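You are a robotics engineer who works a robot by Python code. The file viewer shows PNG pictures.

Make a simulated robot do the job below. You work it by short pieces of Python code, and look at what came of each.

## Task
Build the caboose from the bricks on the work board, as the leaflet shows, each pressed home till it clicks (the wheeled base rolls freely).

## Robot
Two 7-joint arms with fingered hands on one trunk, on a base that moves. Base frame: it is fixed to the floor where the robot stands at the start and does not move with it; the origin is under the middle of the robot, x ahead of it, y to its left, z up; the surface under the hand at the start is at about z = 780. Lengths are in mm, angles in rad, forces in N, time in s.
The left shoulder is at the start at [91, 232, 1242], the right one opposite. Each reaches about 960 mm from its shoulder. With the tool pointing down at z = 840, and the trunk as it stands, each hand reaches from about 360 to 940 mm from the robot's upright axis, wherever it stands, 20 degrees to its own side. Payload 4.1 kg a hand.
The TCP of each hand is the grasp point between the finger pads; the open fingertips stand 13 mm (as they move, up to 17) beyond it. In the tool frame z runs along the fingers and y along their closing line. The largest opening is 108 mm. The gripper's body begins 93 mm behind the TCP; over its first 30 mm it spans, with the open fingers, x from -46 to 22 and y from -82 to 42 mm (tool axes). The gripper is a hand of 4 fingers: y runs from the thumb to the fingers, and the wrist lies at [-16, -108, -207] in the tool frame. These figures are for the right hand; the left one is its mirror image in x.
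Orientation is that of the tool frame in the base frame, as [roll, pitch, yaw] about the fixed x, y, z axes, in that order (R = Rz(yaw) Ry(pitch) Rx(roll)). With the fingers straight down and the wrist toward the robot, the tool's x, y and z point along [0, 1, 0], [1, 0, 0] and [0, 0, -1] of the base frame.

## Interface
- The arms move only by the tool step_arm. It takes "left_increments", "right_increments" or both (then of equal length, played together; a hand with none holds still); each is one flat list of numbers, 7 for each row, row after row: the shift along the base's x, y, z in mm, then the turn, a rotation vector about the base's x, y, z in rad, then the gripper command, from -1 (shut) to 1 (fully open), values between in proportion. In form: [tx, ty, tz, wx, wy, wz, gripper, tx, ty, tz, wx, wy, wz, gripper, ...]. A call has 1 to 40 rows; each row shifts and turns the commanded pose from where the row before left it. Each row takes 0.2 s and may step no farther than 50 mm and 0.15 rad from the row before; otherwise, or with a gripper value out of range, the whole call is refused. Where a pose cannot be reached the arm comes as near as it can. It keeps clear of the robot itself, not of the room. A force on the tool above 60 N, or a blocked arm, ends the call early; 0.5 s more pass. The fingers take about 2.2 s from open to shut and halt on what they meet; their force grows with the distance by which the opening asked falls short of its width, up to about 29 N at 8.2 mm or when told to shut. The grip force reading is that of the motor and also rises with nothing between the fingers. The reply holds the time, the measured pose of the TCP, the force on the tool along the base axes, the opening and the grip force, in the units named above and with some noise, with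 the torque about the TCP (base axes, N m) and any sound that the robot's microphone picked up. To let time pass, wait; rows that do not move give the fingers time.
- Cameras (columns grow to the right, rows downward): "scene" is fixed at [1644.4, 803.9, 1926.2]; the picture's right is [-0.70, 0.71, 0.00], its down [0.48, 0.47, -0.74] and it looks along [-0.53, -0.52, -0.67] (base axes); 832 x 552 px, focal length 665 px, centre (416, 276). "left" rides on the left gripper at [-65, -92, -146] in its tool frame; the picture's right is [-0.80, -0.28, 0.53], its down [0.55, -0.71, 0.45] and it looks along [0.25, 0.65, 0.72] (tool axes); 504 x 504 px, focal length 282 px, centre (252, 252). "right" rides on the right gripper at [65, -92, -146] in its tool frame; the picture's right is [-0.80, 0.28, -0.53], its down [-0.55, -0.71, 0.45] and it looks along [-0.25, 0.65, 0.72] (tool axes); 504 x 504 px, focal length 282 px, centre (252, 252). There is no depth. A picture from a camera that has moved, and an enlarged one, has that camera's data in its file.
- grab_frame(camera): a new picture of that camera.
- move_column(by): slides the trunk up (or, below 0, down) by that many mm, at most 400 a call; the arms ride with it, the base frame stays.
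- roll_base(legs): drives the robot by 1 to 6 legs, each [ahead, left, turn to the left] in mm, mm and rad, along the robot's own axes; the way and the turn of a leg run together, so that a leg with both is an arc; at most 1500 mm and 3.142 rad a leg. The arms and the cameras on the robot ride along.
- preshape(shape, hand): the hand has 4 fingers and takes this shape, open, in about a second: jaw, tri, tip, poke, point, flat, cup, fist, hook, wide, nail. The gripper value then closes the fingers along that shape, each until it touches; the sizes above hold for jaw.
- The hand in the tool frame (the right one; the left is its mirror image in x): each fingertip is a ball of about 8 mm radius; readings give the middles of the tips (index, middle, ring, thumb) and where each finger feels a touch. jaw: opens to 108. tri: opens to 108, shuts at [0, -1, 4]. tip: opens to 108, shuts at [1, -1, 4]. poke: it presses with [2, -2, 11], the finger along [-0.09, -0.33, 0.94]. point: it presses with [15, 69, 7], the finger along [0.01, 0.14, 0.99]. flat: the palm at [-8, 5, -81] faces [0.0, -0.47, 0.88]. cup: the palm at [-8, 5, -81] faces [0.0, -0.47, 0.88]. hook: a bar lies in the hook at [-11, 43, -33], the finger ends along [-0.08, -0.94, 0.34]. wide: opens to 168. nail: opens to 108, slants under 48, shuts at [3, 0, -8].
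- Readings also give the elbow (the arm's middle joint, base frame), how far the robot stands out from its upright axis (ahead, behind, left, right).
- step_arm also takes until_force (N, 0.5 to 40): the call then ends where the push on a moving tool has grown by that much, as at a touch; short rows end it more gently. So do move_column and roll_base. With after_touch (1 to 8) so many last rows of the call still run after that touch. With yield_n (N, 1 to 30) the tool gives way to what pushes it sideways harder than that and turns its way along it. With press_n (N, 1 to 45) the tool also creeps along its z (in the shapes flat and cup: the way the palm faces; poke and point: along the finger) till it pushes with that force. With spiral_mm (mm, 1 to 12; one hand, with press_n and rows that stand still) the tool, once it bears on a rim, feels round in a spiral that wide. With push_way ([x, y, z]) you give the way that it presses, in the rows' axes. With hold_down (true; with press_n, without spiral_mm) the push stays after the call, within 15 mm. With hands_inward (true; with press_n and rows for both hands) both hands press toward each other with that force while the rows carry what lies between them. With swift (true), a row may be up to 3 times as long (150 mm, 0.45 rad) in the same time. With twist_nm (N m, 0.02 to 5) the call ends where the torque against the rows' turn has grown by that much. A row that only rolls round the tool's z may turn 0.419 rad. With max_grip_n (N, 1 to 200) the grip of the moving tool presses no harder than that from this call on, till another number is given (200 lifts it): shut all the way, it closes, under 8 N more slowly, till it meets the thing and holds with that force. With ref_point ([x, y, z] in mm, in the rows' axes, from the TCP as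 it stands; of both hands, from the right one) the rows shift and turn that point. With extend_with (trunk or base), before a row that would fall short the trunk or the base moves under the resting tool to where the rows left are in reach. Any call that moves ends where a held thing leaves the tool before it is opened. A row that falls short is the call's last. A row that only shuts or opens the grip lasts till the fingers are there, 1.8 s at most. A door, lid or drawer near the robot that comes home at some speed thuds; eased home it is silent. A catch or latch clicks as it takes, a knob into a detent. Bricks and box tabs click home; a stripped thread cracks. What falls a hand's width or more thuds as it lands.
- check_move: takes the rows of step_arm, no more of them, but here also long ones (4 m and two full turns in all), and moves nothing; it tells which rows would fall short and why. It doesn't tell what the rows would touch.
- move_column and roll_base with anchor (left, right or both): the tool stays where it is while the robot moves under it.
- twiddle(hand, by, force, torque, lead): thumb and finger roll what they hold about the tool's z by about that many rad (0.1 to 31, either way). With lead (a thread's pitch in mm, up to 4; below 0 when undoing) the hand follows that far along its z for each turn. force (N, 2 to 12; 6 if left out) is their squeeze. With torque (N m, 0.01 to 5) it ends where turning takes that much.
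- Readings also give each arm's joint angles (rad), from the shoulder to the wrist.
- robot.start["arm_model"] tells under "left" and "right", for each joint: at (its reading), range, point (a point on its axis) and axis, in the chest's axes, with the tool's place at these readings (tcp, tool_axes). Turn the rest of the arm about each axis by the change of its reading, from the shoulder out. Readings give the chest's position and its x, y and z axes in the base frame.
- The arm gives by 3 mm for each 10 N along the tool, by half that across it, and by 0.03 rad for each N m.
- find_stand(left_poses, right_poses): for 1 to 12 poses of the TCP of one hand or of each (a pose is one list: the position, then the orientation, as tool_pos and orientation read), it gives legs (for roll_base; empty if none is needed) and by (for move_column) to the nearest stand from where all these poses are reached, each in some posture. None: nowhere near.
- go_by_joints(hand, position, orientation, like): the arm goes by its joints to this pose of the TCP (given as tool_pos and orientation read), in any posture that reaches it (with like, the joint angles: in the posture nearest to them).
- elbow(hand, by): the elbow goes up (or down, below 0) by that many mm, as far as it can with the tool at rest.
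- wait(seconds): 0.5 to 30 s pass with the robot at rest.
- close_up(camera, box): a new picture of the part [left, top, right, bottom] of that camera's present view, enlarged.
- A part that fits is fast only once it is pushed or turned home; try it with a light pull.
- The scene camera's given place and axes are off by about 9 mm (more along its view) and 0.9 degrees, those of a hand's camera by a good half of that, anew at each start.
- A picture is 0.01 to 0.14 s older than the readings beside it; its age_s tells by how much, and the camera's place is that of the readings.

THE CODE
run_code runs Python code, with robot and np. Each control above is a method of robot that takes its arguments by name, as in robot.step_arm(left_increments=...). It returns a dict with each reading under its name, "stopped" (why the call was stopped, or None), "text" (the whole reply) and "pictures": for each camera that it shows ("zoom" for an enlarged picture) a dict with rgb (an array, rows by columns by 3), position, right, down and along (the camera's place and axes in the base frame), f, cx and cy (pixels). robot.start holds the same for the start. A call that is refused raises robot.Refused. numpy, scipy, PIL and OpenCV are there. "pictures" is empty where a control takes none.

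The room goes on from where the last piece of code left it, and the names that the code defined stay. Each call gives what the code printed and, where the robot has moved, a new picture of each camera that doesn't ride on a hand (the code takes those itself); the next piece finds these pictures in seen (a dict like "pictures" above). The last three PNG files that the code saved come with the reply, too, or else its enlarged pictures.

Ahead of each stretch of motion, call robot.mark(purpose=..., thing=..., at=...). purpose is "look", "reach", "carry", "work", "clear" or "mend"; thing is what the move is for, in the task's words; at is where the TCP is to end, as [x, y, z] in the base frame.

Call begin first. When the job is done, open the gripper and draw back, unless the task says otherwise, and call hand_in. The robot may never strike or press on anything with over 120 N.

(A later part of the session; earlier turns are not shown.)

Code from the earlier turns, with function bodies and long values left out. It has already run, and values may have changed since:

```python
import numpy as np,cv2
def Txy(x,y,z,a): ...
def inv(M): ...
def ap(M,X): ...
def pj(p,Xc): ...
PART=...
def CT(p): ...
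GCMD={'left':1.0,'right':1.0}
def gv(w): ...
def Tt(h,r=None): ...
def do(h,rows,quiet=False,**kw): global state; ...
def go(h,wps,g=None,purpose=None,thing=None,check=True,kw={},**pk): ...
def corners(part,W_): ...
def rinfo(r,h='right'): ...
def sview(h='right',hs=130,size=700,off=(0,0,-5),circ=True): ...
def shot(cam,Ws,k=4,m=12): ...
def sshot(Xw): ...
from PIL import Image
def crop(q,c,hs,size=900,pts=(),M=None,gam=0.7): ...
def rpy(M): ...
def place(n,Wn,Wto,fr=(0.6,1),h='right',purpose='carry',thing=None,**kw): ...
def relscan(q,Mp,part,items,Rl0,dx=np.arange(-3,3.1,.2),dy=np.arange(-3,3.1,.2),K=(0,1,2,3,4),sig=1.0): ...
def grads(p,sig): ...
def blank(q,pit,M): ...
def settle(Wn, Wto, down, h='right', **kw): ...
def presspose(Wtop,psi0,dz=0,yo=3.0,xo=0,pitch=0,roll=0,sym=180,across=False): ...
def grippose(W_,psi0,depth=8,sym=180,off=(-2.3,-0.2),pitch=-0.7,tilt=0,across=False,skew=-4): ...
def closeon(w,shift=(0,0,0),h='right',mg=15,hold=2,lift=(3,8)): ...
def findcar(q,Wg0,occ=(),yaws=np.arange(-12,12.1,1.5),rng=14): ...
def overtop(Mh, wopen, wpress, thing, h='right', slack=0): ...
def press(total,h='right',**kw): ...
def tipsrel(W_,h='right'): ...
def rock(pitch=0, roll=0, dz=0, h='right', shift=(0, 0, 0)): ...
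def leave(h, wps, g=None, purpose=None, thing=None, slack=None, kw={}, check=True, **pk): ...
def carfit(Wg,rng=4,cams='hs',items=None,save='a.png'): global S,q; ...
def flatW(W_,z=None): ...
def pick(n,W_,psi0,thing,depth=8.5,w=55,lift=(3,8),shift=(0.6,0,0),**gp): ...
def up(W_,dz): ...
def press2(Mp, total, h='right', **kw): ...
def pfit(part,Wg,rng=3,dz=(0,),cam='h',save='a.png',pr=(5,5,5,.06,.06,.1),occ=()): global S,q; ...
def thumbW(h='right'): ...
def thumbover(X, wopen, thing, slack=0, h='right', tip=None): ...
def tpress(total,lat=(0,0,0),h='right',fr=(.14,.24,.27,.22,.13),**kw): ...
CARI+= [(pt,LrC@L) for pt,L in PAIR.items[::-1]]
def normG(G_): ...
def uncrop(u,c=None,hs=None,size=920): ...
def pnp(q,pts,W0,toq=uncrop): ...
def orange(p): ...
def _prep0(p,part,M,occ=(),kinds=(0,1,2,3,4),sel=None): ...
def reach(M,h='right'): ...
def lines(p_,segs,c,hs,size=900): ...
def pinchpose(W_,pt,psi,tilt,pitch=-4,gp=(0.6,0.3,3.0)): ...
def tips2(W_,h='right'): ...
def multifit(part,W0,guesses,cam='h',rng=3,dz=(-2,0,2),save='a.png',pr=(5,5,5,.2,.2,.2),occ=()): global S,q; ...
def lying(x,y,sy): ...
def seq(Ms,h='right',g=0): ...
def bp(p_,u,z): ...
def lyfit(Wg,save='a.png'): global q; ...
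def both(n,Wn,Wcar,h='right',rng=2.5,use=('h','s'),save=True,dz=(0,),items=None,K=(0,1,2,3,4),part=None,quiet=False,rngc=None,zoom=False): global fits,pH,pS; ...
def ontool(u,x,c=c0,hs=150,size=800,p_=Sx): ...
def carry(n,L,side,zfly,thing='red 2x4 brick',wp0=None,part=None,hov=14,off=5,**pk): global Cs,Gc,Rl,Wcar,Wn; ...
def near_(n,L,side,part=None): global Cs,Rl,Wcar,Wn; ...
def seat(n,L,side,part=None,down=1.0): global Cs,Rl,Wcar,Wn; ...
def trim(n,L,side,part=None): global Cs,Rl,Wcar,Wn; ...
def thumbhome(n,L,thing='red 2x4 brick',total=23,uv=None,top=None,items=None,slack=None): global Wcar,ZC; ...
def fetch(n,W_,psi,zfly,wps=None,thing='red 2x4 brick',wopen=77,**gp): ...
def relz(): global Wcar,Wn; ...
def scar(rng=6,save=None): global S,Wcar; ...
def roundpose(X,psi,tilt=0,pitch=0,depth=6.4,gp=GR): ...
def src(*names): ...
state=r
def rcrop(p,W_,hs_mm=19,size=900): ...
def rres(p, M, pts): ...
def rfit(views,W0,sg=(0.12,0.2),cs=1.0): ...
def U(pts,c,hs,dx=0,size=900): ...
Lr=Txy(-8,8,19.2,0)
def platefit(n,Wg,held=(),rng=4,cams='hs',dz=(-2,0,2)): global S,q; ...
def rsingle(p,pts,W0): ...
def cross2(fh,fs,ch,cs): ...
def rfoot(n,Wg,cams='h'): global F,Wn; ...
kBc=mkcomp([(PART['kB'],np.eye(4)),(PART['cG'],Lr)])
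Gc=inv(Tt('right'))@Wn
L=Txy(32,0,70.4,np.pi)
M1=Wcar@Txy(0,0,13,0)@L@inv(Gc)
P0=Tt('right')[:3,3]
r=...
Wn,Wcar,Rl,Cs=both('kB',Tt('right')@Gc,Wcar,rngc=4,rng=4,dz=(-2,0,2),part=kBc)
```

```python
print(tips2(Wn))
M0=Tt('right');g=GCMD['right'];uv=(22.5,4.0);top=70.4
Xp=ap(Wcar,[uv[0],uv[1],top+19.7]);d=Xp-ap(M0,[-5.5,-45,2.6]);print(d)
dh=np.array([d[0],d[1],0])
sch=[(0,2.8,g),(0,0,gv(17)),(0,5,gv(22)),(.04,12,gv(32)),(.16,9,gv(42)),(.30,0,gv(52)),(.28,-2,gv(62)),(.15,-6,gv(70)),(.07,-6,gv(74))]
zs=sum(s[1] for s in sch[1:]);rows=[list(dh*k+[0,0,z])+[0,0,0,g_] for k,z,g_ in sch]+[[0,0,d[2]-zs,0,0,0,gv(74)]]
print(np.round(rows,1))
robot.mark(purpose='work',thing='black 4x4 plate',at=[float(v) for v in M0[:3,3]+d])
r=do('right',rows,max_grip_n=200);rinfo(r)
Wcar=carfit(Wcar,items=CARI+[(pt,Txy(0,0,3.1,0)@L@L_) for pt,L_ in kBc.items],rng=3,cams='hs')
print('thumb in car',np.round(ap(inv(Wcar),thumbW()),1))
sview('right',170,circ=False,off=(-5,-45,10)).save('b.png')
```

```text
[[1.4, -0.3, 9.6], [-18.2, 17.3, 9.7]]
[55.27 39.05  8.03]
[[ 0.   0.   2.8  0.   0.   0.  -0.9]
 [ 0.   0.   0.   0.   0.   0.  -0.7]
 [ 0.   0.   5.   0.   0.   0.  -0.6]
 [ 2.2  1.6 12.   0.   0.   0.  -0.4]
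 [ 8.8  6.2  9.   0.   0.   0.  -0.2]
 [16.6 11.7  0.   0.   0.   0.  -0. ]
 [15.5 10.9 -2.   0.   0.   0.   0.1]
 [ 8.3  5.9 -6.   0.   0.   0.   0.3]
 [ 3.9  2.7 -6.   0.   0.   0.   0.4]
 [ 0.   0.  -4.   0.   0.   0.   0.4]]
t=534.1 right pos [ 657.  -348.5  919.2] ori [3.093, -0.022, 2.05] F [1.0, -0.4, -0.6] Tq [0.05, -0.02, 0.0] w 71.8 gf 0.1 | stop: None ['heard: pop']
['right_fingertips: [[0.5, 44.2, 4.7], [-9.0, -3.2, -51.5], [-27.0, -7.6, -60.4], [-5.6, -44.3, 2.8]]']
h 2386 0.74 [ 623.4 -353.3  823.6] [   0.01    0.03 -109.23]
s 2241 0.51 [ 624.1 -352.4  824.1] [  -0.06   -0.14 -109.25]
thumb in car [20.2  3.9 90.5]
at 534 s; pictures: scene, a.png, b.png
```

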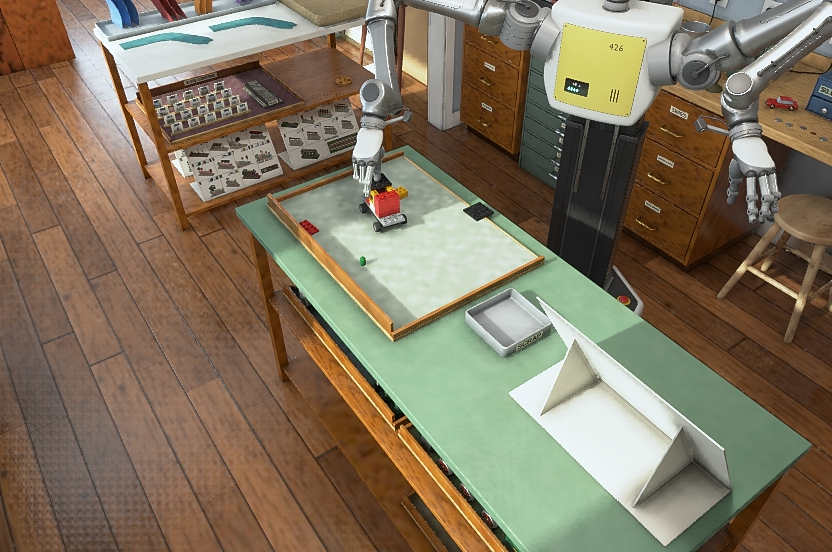

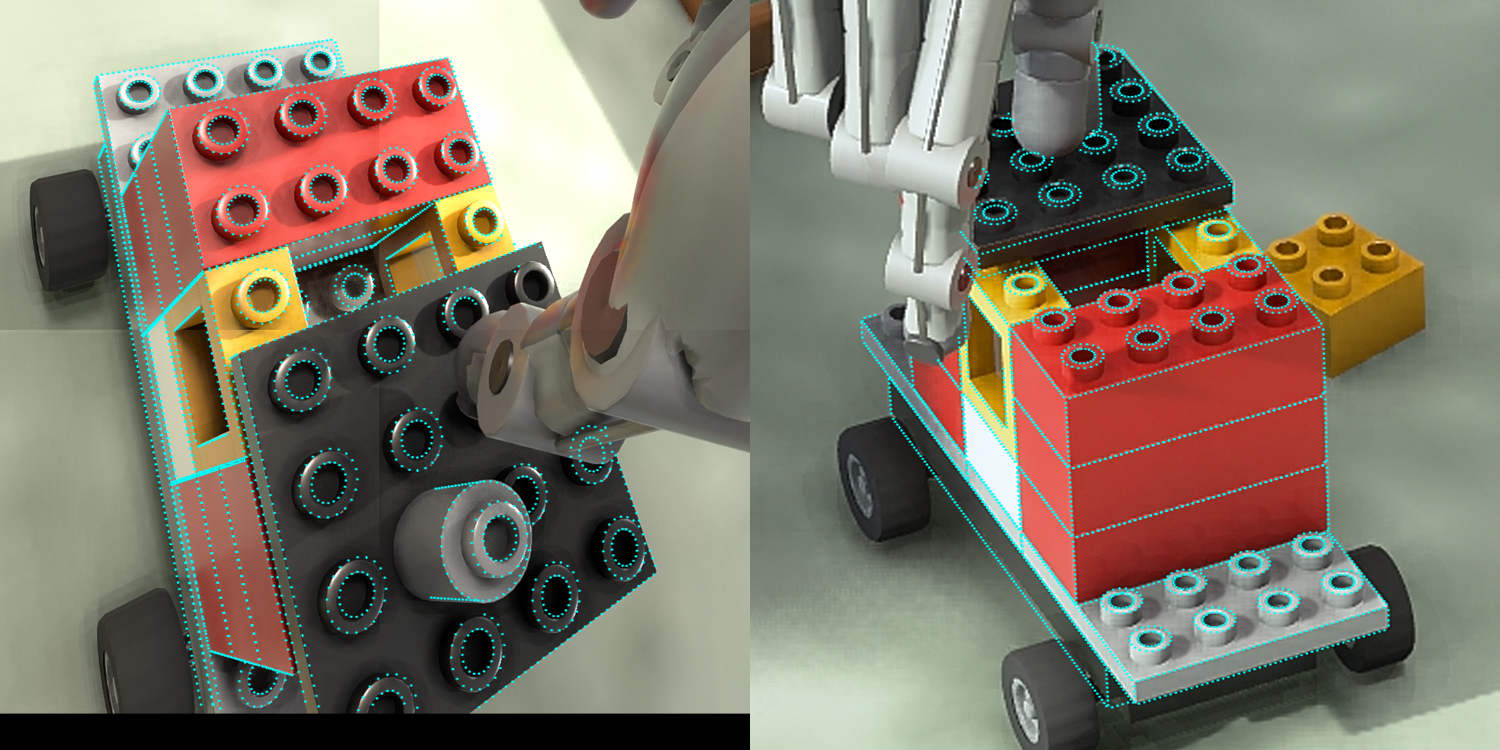

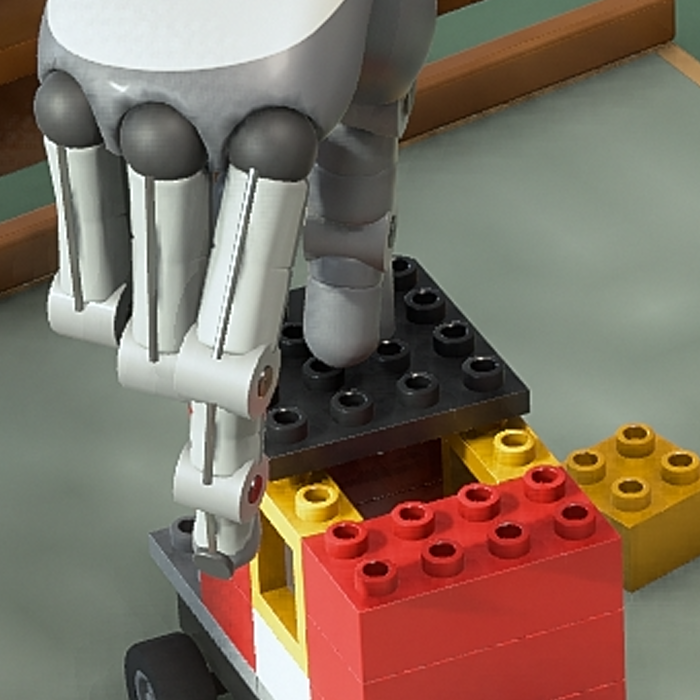

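```python
Wp=pfit(PART['kB'],Wcar@Txy(0,0,3.1,0)@L,rng=2,dz=(-1.5,0,1.5),occ=[(Wcar@Txy(0,0,3.1,0)@L@Lr,PART['cG'])],save=None)
print('plate in car',np.round((inv(Wcar)@Wp)[:3,3],2),rpy(inv(Wcar)@Wp))
Wq=multifit(PART['cG'],Wp@Lr,[(0,0,0),(3,0,0),(-3,0,0),(0,3,0),(0,-3,0)],rng=2,dz=(0,1.5,3),pr=(3,3,3,.2,.2,.002))
print('round in plate',np.round((inv(Wp)@Wq)[:3,3],2),rpy(inv(Wp)@Wq))
q=shot('right',[corners(PART['cG'],Wq)],k=6,m=25);c_,h_=rcrop(q,Wq,hs_mm=26)
crop(q,c_,h_,pts=[([7.85*np.cos(a),7.85*np.sin(a),z],(0,255,255)) for a in np.linspace(0,6.28,40) for z in(0,-19.2)],M=Wp@Lr,gam=.55).save('b.png')
```

```text
fit 553 0.88 [ 612.6 -383.6  897.5] [-0.66 -1.54 70.76] tips [[80.9, -60.6, 16.3], [12.3, -4.3, 16.2]]
plate in car [32.1  -0.18 73.89] [ -0.66  -1.54 180.  ]
[(0.91, (3, 0, 0)), (0.9, (0, 0, 0)), (0.9, (-3, 0, 0)), (0.9, (0, 3, 0))] n 104 [ 601.  -387.1  921. ] [ 0.57  0.17 70.8 ] tips [[87.5, -70.3, -3.4], [19.0, -14.0, -6.7]]
round in plate [-6.52  9.59 23.78] [1.23 1.72 0.06]
at 534 s; pictures: a.png, b.png
```

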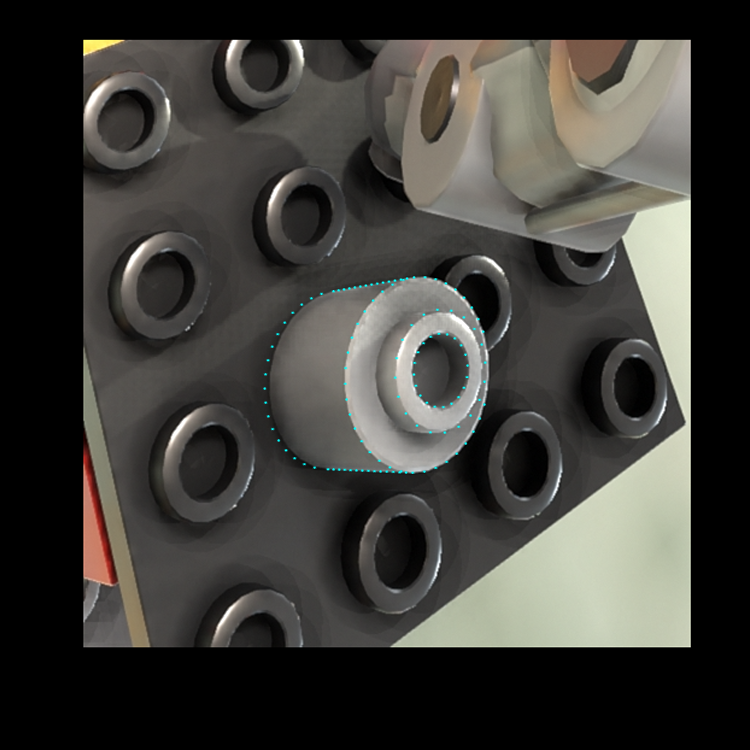

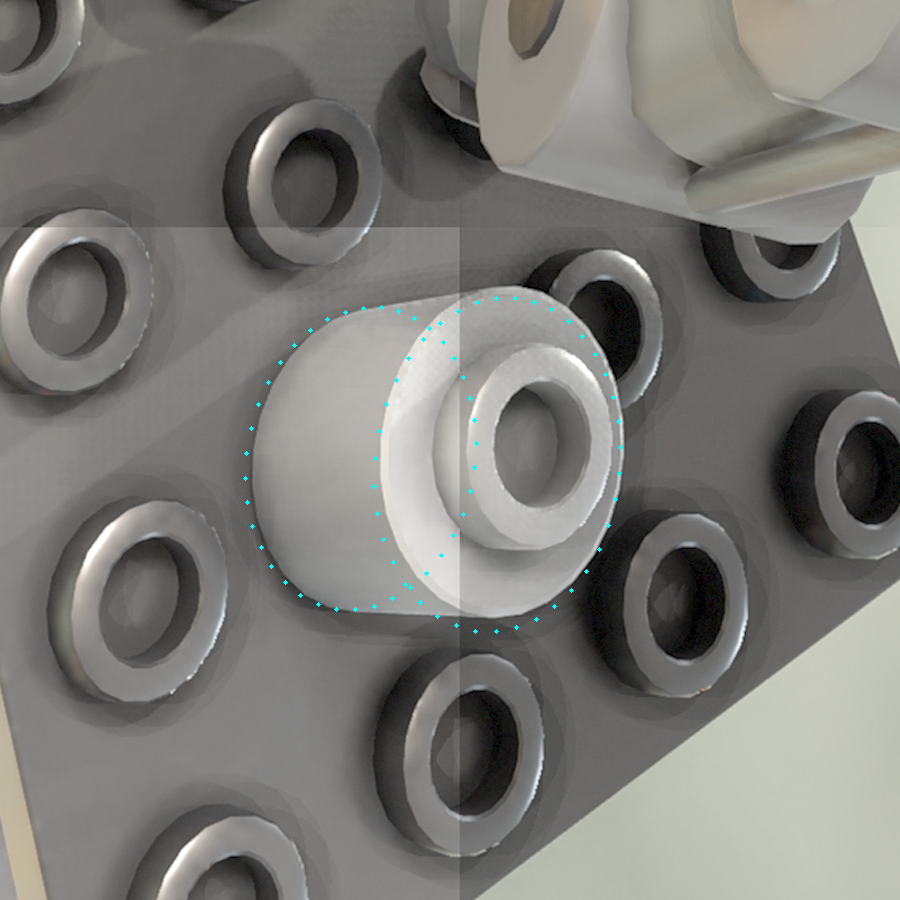

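```python
t=ap(inv(Wcar),thumbW());lat=Wcar[:3,:3]@np.array([23.3-t[0],3.2-t[1],0])
total=28.5;ZC=Tt('right')[2,3]-total
ok=tpress(total,lat);print(ok)
Wcar=carfit(Wcar,items=CARI+[(pt,L@L_) for pt,L_ in kBc.items],rng=4,cams='hs')
print('thumb in car',np.round(ap(inv(Wcar),thumbW()),1))
```

```text
t=536.2 right pos [ 656.2 -353.4  906.9] ori [-3.121, 0.025, 2.087] F [0.7, 0.8, 5.3] Tq [-0.18, 0.25, -0.03] w 81.4 gf 0.2 | stop: stopped in row 6 (right hand): the force on the tool passed its limit at 68 N (the readings are from after the stop); the commanded pose is now the measured one ['heard: click, click, pop', 'stops so far: 1, the hardest at 68 N', 'stopped in row 6 (right hand): the force on the tool passed its limit at 68 N (the readings are from after the stop); the commanded pose is now the measured one']
['right_fingertips: [[0.5, 44.2, 4.7], [-9.0, -3.2, -51.5], [-27.0, -7.6, -60.4], [-6.4, -50.2, 2.8]]', 'right_touch: [-, -, -, [-6.5, -47.2, 8.7]]']
   thumb in car [31.3  2.8 81.7]
True
[(np.float64(0.72), np.float64(3.0), [621.0, -365.1]), (np.float64(0.68), np.float64(1.5), [618.8, -364.5]), (np.float64(0.65), np.float64(0.0), [618.5, -364.3]), (np.float64(0.63), np.float64(4.5), [621.3, -365.2])]
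h 2258 0.59 [ 618.6 -365.9  823.2] [  -0.1     0.04 -108.95]
[(np.float64(1.73), np.float64(0.0), [620.1, -362.8]), (np.float64(1.55), np.float64(-1.5), [619.8, -362.7]), (np.float64(1.52), np.float64(1.5), [621.3, -363.2]), (np.float64(1.35), np.float64(-3.0), [620.0, -361.7])]
s 1932 0.6 [ 620.  -363.   823.3] [  -0.54   -0.01 -109.46]
thumb in car [17.9  3.  82.1]
at 537 s; hardest force stop 68 N; pictures: scene, a.png
```

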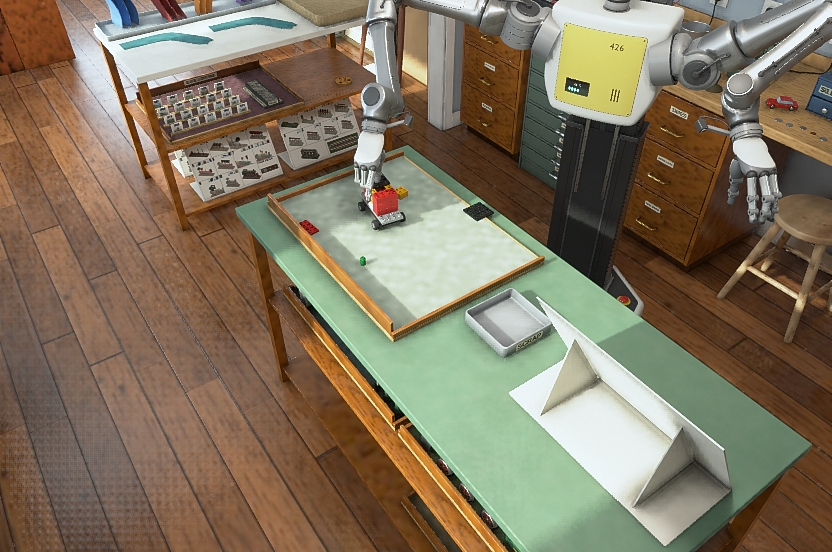

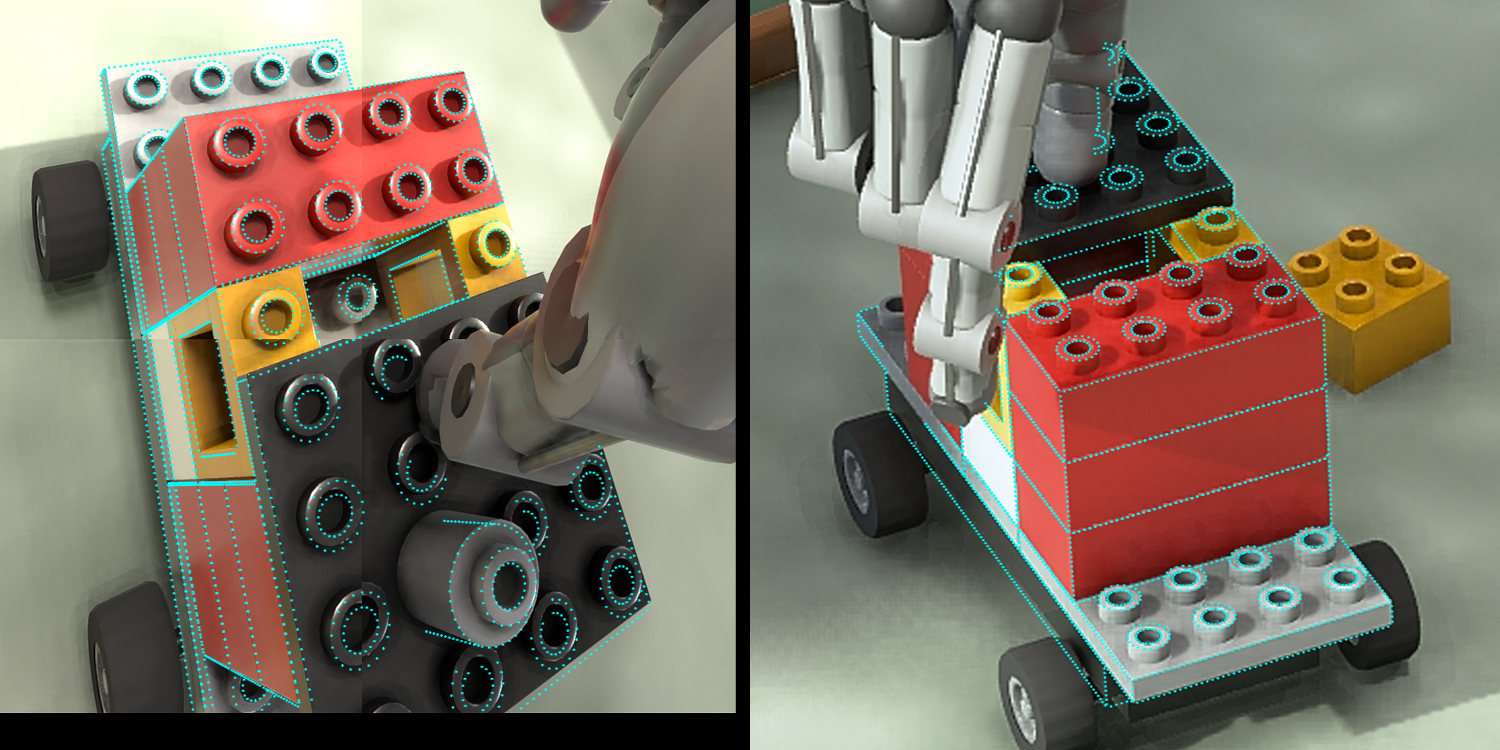

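```python
q=shot('right',[corners(pt,Wcar@L_) for pt,L_ in CARI+[(PART['kB'],L)]],m=14)
print(q['rgb'].shape)
Image.fromarray((255*(q['rgb']/255.)**0.65).astype(np.uint8)).resize((1300,int(1300*q['rgb'].shape[0]/q['rgb'].shape[1])),Image.LANCZOS).save('a.png')
S=sshot(Wcar[:3,3]+[0,0,35]);c=pj(S,ap(inv(CT(S))@Wcar,[0,0,35]));crop(S,c,190,size=1100).save('b.png')
print(state['text'])
```

```text
(1008, 1008, 3)
time: 536.2
left_tool_pos: [306.0, 466.8, 1068.9]
left_orientation: [2.845, -0.004, 2.429]
left_wrist_force: [0.1, 0.0, 0.5]
left_ft_torque: [0.02, -0.02, 0.02]
left_grip_width: 107.4
left_grip_force: 0.2
left_shape: jaw
left_fingertips: [[-8.8, 60.7, 3.7], [10.1, 62.3, 3.3], [28.0, 61.9, -0.4], [6.4, -60.5, 2.5]]
left_joint angles: [-0.049, 2.33, -0.094, 2.512, -2.311, 1.054, -1.079]
left_elbow: [-20.5, 460.3, 1476.8]
right_tool_pos: [656.2, -353.4, 906.9]
right_orientation: [-3.121, 0.025, 2.087]
right_wrist_force: [0.7, 0.8, 5.3]
right_ft_torque: [-0.18, 0.25, -0.03]
right_grip_width: 81.4
right_grip_force: 0.2
right_shape: tip
right_fingertips: [[0.5, 44.2, 4.7], [-9.0, -3.2, -51.5], [-27.0, -7.6, -60.4], [-6.4, -50.2, 2.8]]
right_touch: [-, -, -, [-6.5, -47.2, 8.7]]
right_joint angles: [1.443, 1.639, -2.128, 2.082, 0.529, -0.349, 1.23]
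right_elbow: [351.2, -596.2, 1316.6]
right joints allow a turn about the tool's z of: [2.269, -0.349]
trunk travel left (down, up): [-727.0, 213.0]
robot x, y, heading: [5.1, -70.3, 0.256]
stands out: [614.0, 289.0, 604.0, 674.0]
chest position: [12.9, -69.0, 1219.0]
chest axes: [[0.9673, 0.2534, -0.003], [-0.2534, 0.9674, 0.0001], [0.0029, 0.0007, 1.0]]
heard: click, click, pop
stops so far: 1, the hardest at 68 N
stopped in row 6 (right hand): the force on the tool passed its limit at 68 N (the readings are from after the stop); the commanded pose is now the measured one
at 537 s; pictures: a.png, b.png
```

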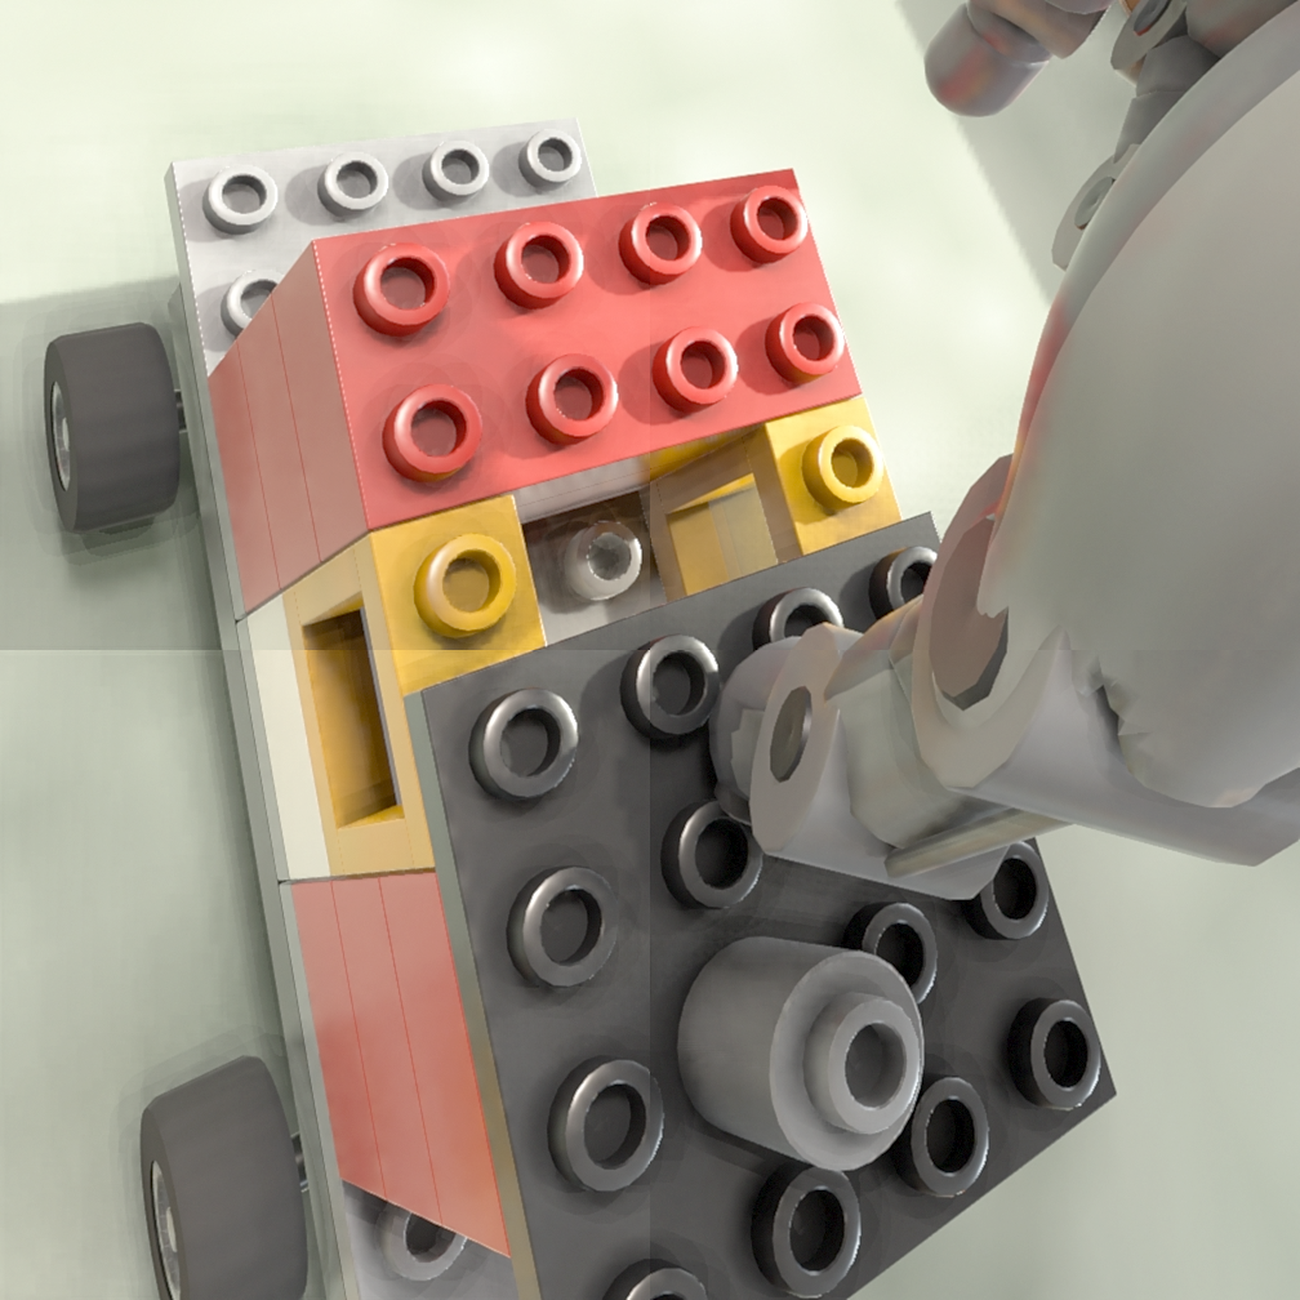

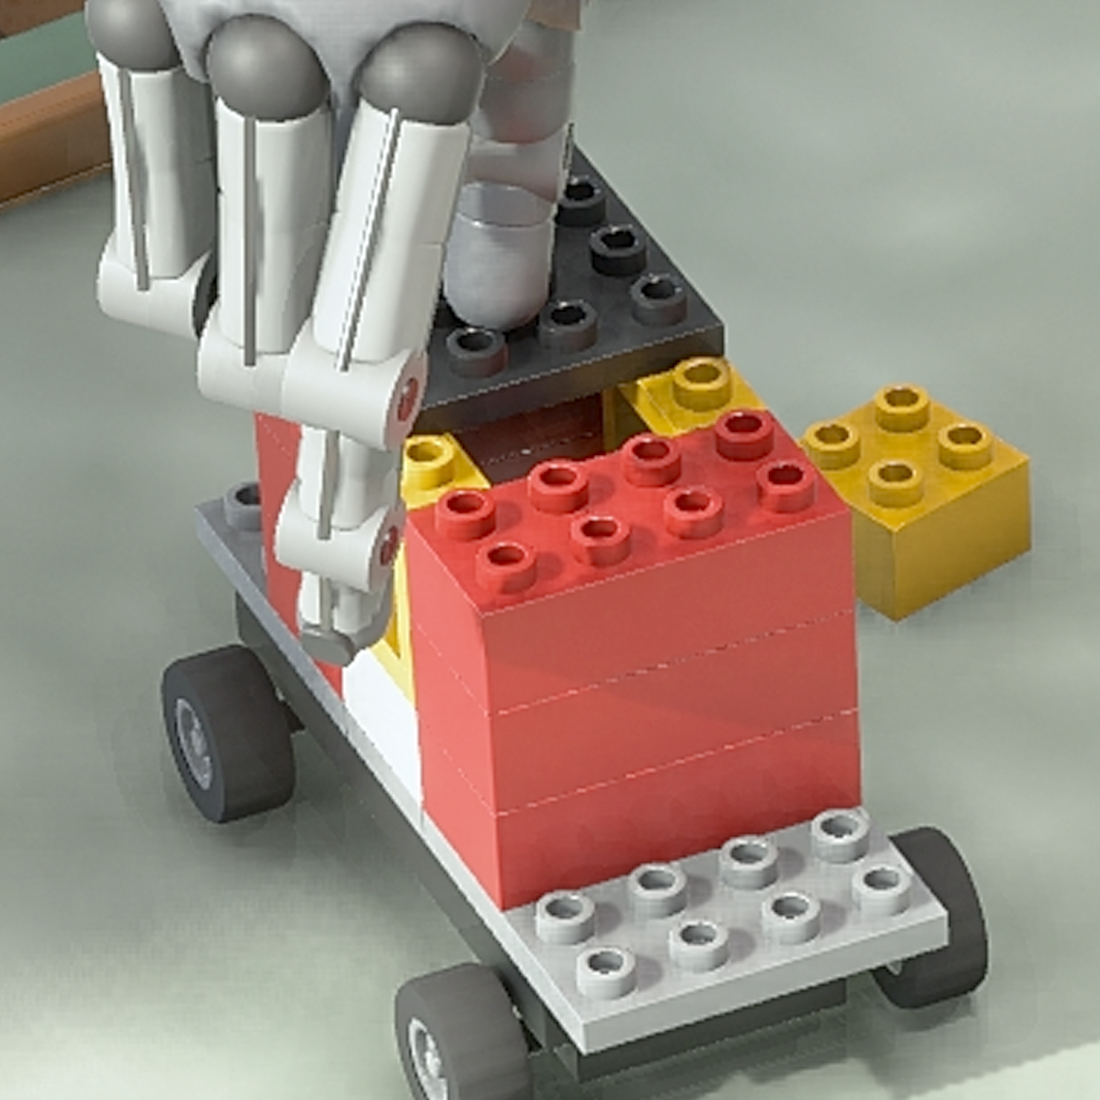

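```python
Wn,Wcar,Rl,Cs=both('kB',Wcar@Txy(0,0,1,0)@L,Wcar,rngc=3,rng=3,dz=(-1.5,0,1.5),part=PART['kB'])
print('thumb in car',np.round(ap(inv(Wcar),thumbW()),1))
for c in[(32,32),(32,-32),(-32,32),(-32,-32)]:print(np.round(ap(Rl,[c[0],c[1],0])-[0,0,70.4],2))
```

```text
h part n 576 inl 0.86 d [2.8 0.3 1.2] [ 0.2  0.  -0.6]
h car  n 1679 inl 0.84 d [-2.8 -0.5  2.2] [-0.4 -0.1 -0.5]
s part n 361 inl 0.61 d [ 2.5 -0.5 -1.3] [ 0.6  0.1 -0.5]
s car  n 1553 inl 0.58 d [-3.9  0.6  0.7] [-0.5 -0.  -0.6]
part in car [32.09  0.15 70.48] +- [0.22 0.22 0.27] rpy [  0.05   0.25 179.94] cost 4.2 car [ 619.7 -363.4  823.2] -109.42
thumb in car [20.6  2.9 82.1]
[  0.06 -31.82  -0.03]
[ 0.12 32.18 -0.09]
[ 64.06 -31.88   0.25]
[64.12 32.12  0.19]
at 537 s; pictures: a.png
```

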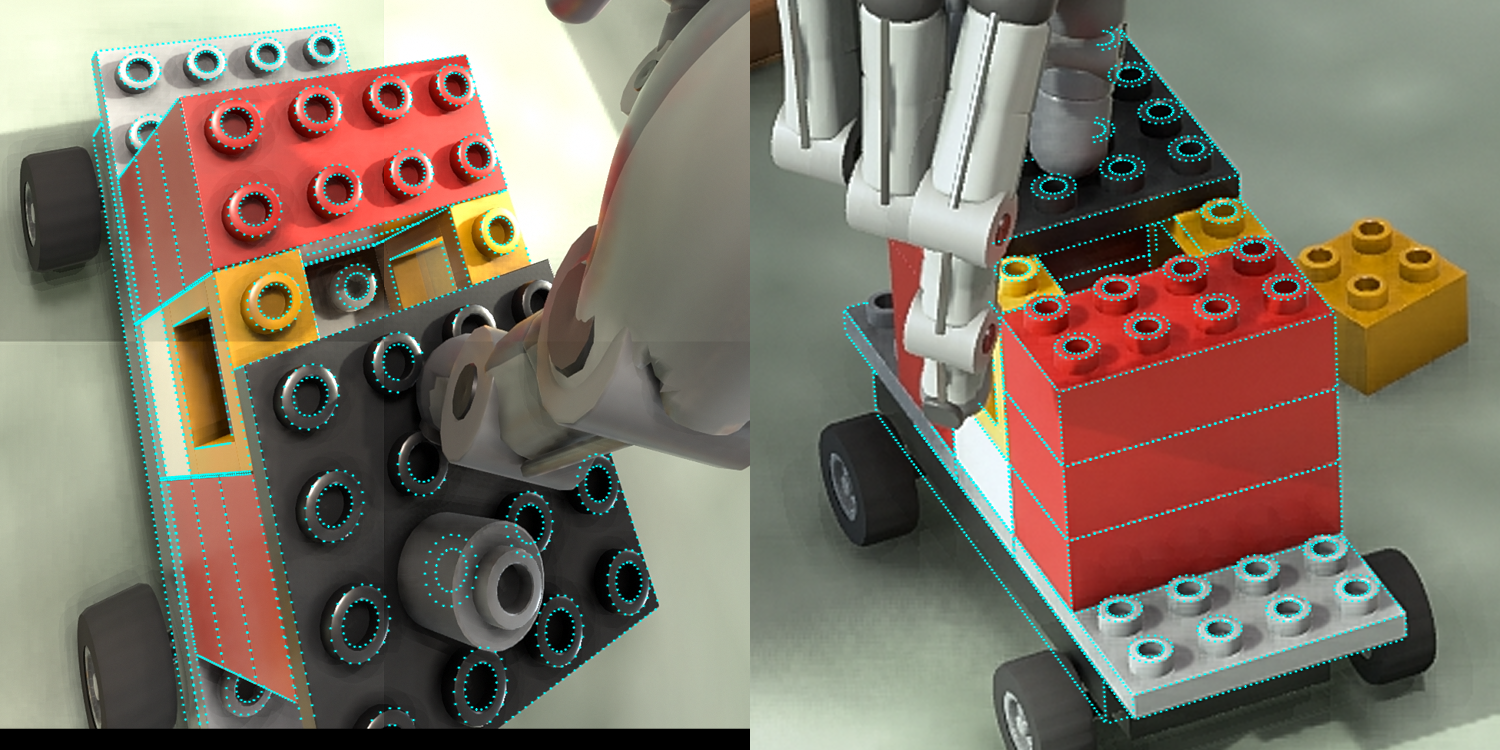

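```python
Wp=pfit(PART['kB'],Wn,rng=2,dz=(-1.5,0,1.5),occ=[(Wn@Lr,PART['cG'])],save=None)
q=shot('right',[corners(PART['cG'],Wp@Lr)],k=6,m=8);c_,h_=rcrop(q,Wp@Lr,hs_mm=20);cH,hH=c_,h_
crop(q,c_,h_,pts=[([7.85*np.cos(a),7.85*np.sin(a),z],(0,255,255)) for a in np.linspace(0,6.28,40) for z in(0,-19.2)]+[([2.8*np.cos(a),2.8*np.sin(a),4.4],(255,0,255)) for a in np.linspace(0,6.28,20)],M=Wp@Lr,gam=.55).save('a.png')
q2=shot('right',[ap(Wcar,np.array([[-20,-32,5],[50,-32,5],[-20,-32,70],[50,-32,70]]))],k=6,m=4)
Image.fromarray((255*(q2['rgb']/255.)**0.9).astype(np.uint8)).save('b.png');print(q2['rgb'].shape)
```

```text
fit 470 0.93 [ 608.8 -393.3  895.9] [ 0.33  0.07 70.51] tips [[87.0, -60.0, 5.8], [11.3, -3.3, 9.4]]
(1008, 504, 3)
at 537 s; pictures: a.png, b.png
```

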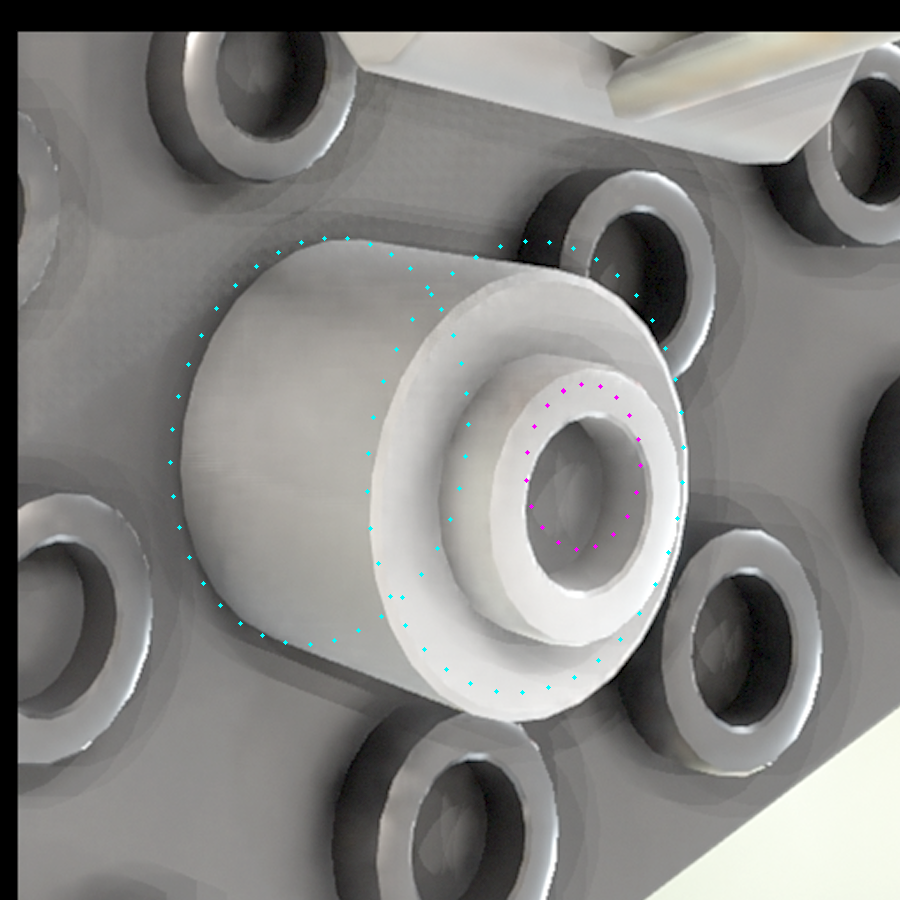

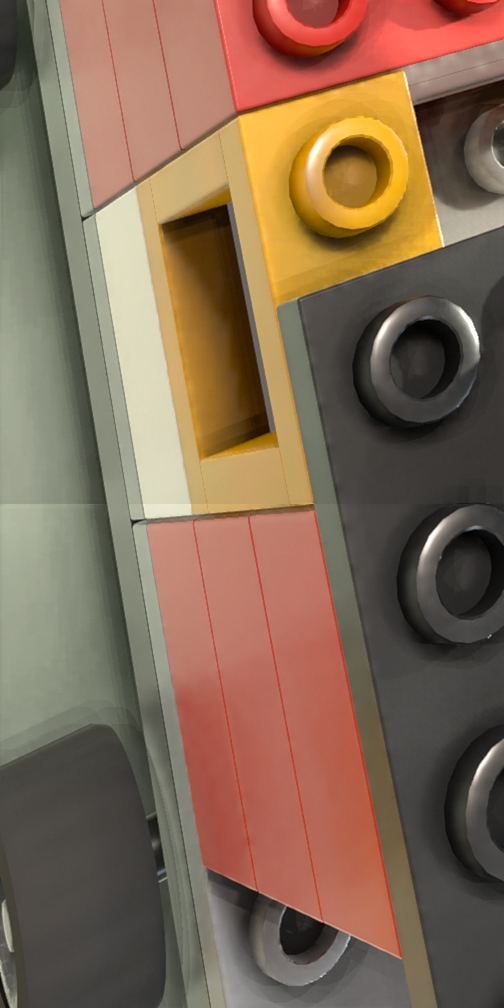

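```python
CARI=CARI+[(PART['kB'],L)];LcG=Txy(40,-8,89.6,0)
M0=Tt('right');g=GCMD['right']
Xp=ap(Wcar,[40.6,-8,89.6+4.4+8+4.5]);d=Xp-ap(M0,[-5.6,-44.5,2.8]);print(d)
robot.mark(purpose='mend',thing='grey round brick',at=[float(v) for v in M0[:3,3]+d])
dh=np.array([d[0],d[1],0])
rows=[list(dh*k+[0,0,z])+[0,0,0,g] for k,z in[(0,5),(0,12),(.1,10),(.45,d[2]-27+2),(.35,0),(.1,-2)]]
r=do('right',rows);rinfo(r)
Wcar=carfit(Wcar,items=CARI+[(PART['cG'],LcG)],rng=5,cams='hs')
print('thumb in car',np.round(ap(inv(Wcar),thumbW()),1))
sview('right',130,circ=False,off=(-5,-45,10)).save('b.png')
```

```text
[-21.46 -18.75  24.59]
t=539.0 right pos [ 635.7 -373.   929. ] ori [3.129, 0.015, 2.079] F [-0.3, 0.4, 0.3] Tq [0.02, 0.04, 0.0] w 75.3 gf 0.0 | stop: None ['stops so far: 1, the hardest at 68 N']
['right_fingertips: [[0.5, 44.2, 4.7], [-9.0, -3.2, -51.5], [-27.0, -7.6, -60.4], [-5.6, -43.7, 3.2]]']
[(np.float64(0.67), np.float64(0.0), [619.0, -365.3]), (np.float64(0.62), np.float64(-3.0), [622.4, -351.5]), (np.float64(0.61), np.float64(1.5), [618.1, -365.0]), (np.float64(0.6), np.float64(-1.5), [619.0, -365.2])]
h 2189 0.35 [ 618.5 -365.2  823.4] [  -0.05   -0.15 -109.35]
[(np.float64(1.4), np.float64(0.0), [619.3, -364.3]), (np.float64(1.2), np.float64(-1.5), [617.0, -373.1]), (np.float64(1.09), np.float64(1.5), [619.4, -373.8]), (np.float64(1.0), np.float64(-3.0), [617.7, -373.4])]
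s 2254 0.29 [ 618.3 -365.7  822. ] [  -0.07   -0.21 -109.33]
thumb in car [ 38.1  -5.9 101.9]
at 539 s; pictures: scene, a.png, b.png
```

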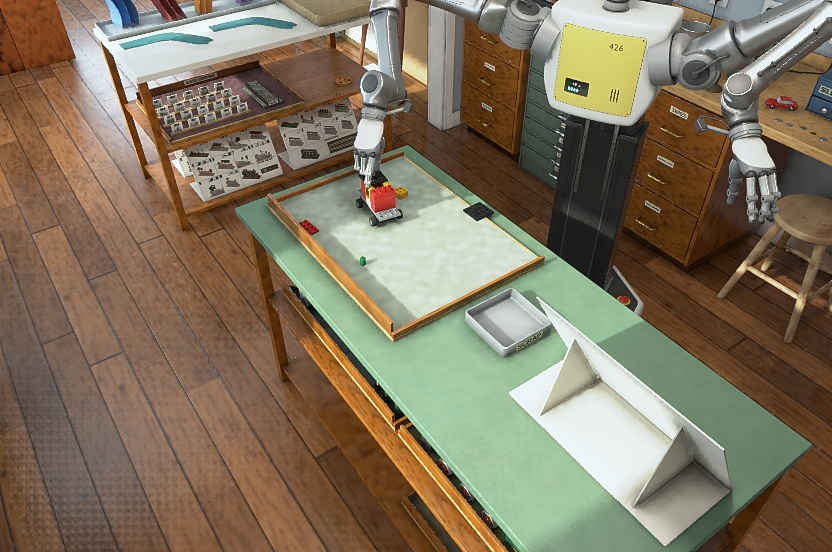

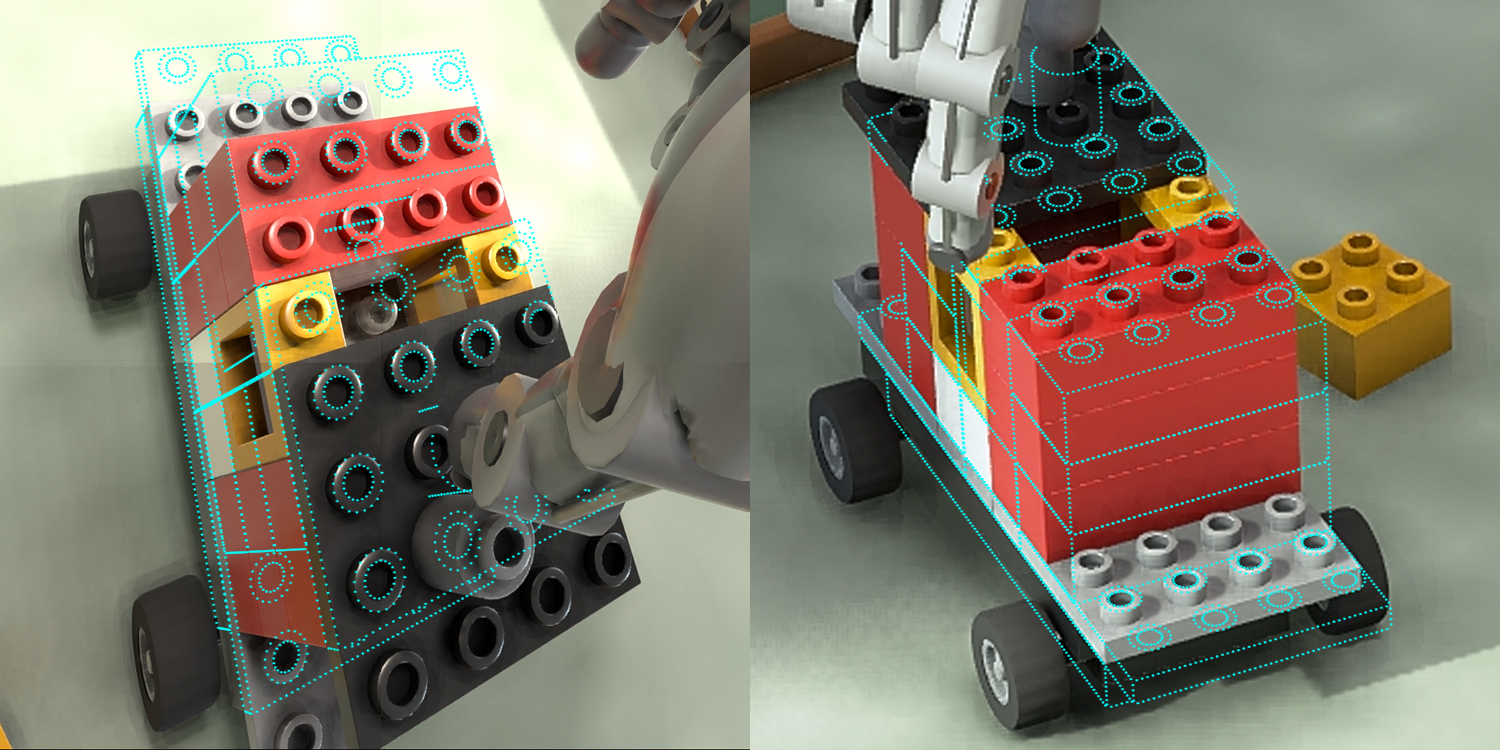

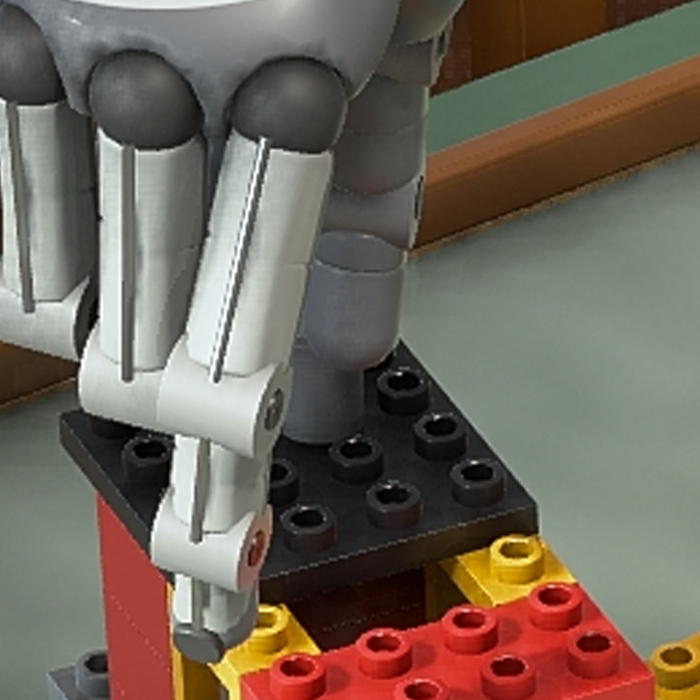

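```python
Wcar=carfit(Wcar@Txy(15,0,0,0),items=CARI+[(PART['cG'],LcG)],rng=4,cams='hs')
print('thumb in car',np.round(ap(inv(Wcar),thumbW()),1))
q=shot('right',[corners(PART['cG'],Wcar@LcG)],k=6,m=8);c_,h_=rcrop(q,Wcar@LcG,hs_mm=20);cH,hH=c_,h_
crop(q,c_,h_,pts=[([7.85*np.cos(a),7.85*np.sin(a),z],(0,255,255)) for a in np.linspace(0,6.28,40) for z in(0,-19.2)]+[([2.8*np.cos(a),2.8*np.sin(a),4.4],(255,0,255)) for a in np.linspace(0,6.28,20)],M=Wcar@LcG,gam=.55).save('b.png')
```

```text
h 2495 0.81 [ 613.2 -380.2  823.7] [  -0.02   -0.09 -109.34]
s 2329 0.59 [ 613.5 -380.2  822.5] [  -0.08   -0.13 -109.39]
thumb in car [ 22.2  -5.9 101.6]
at 539 s; pictures: a.png, b.png
```

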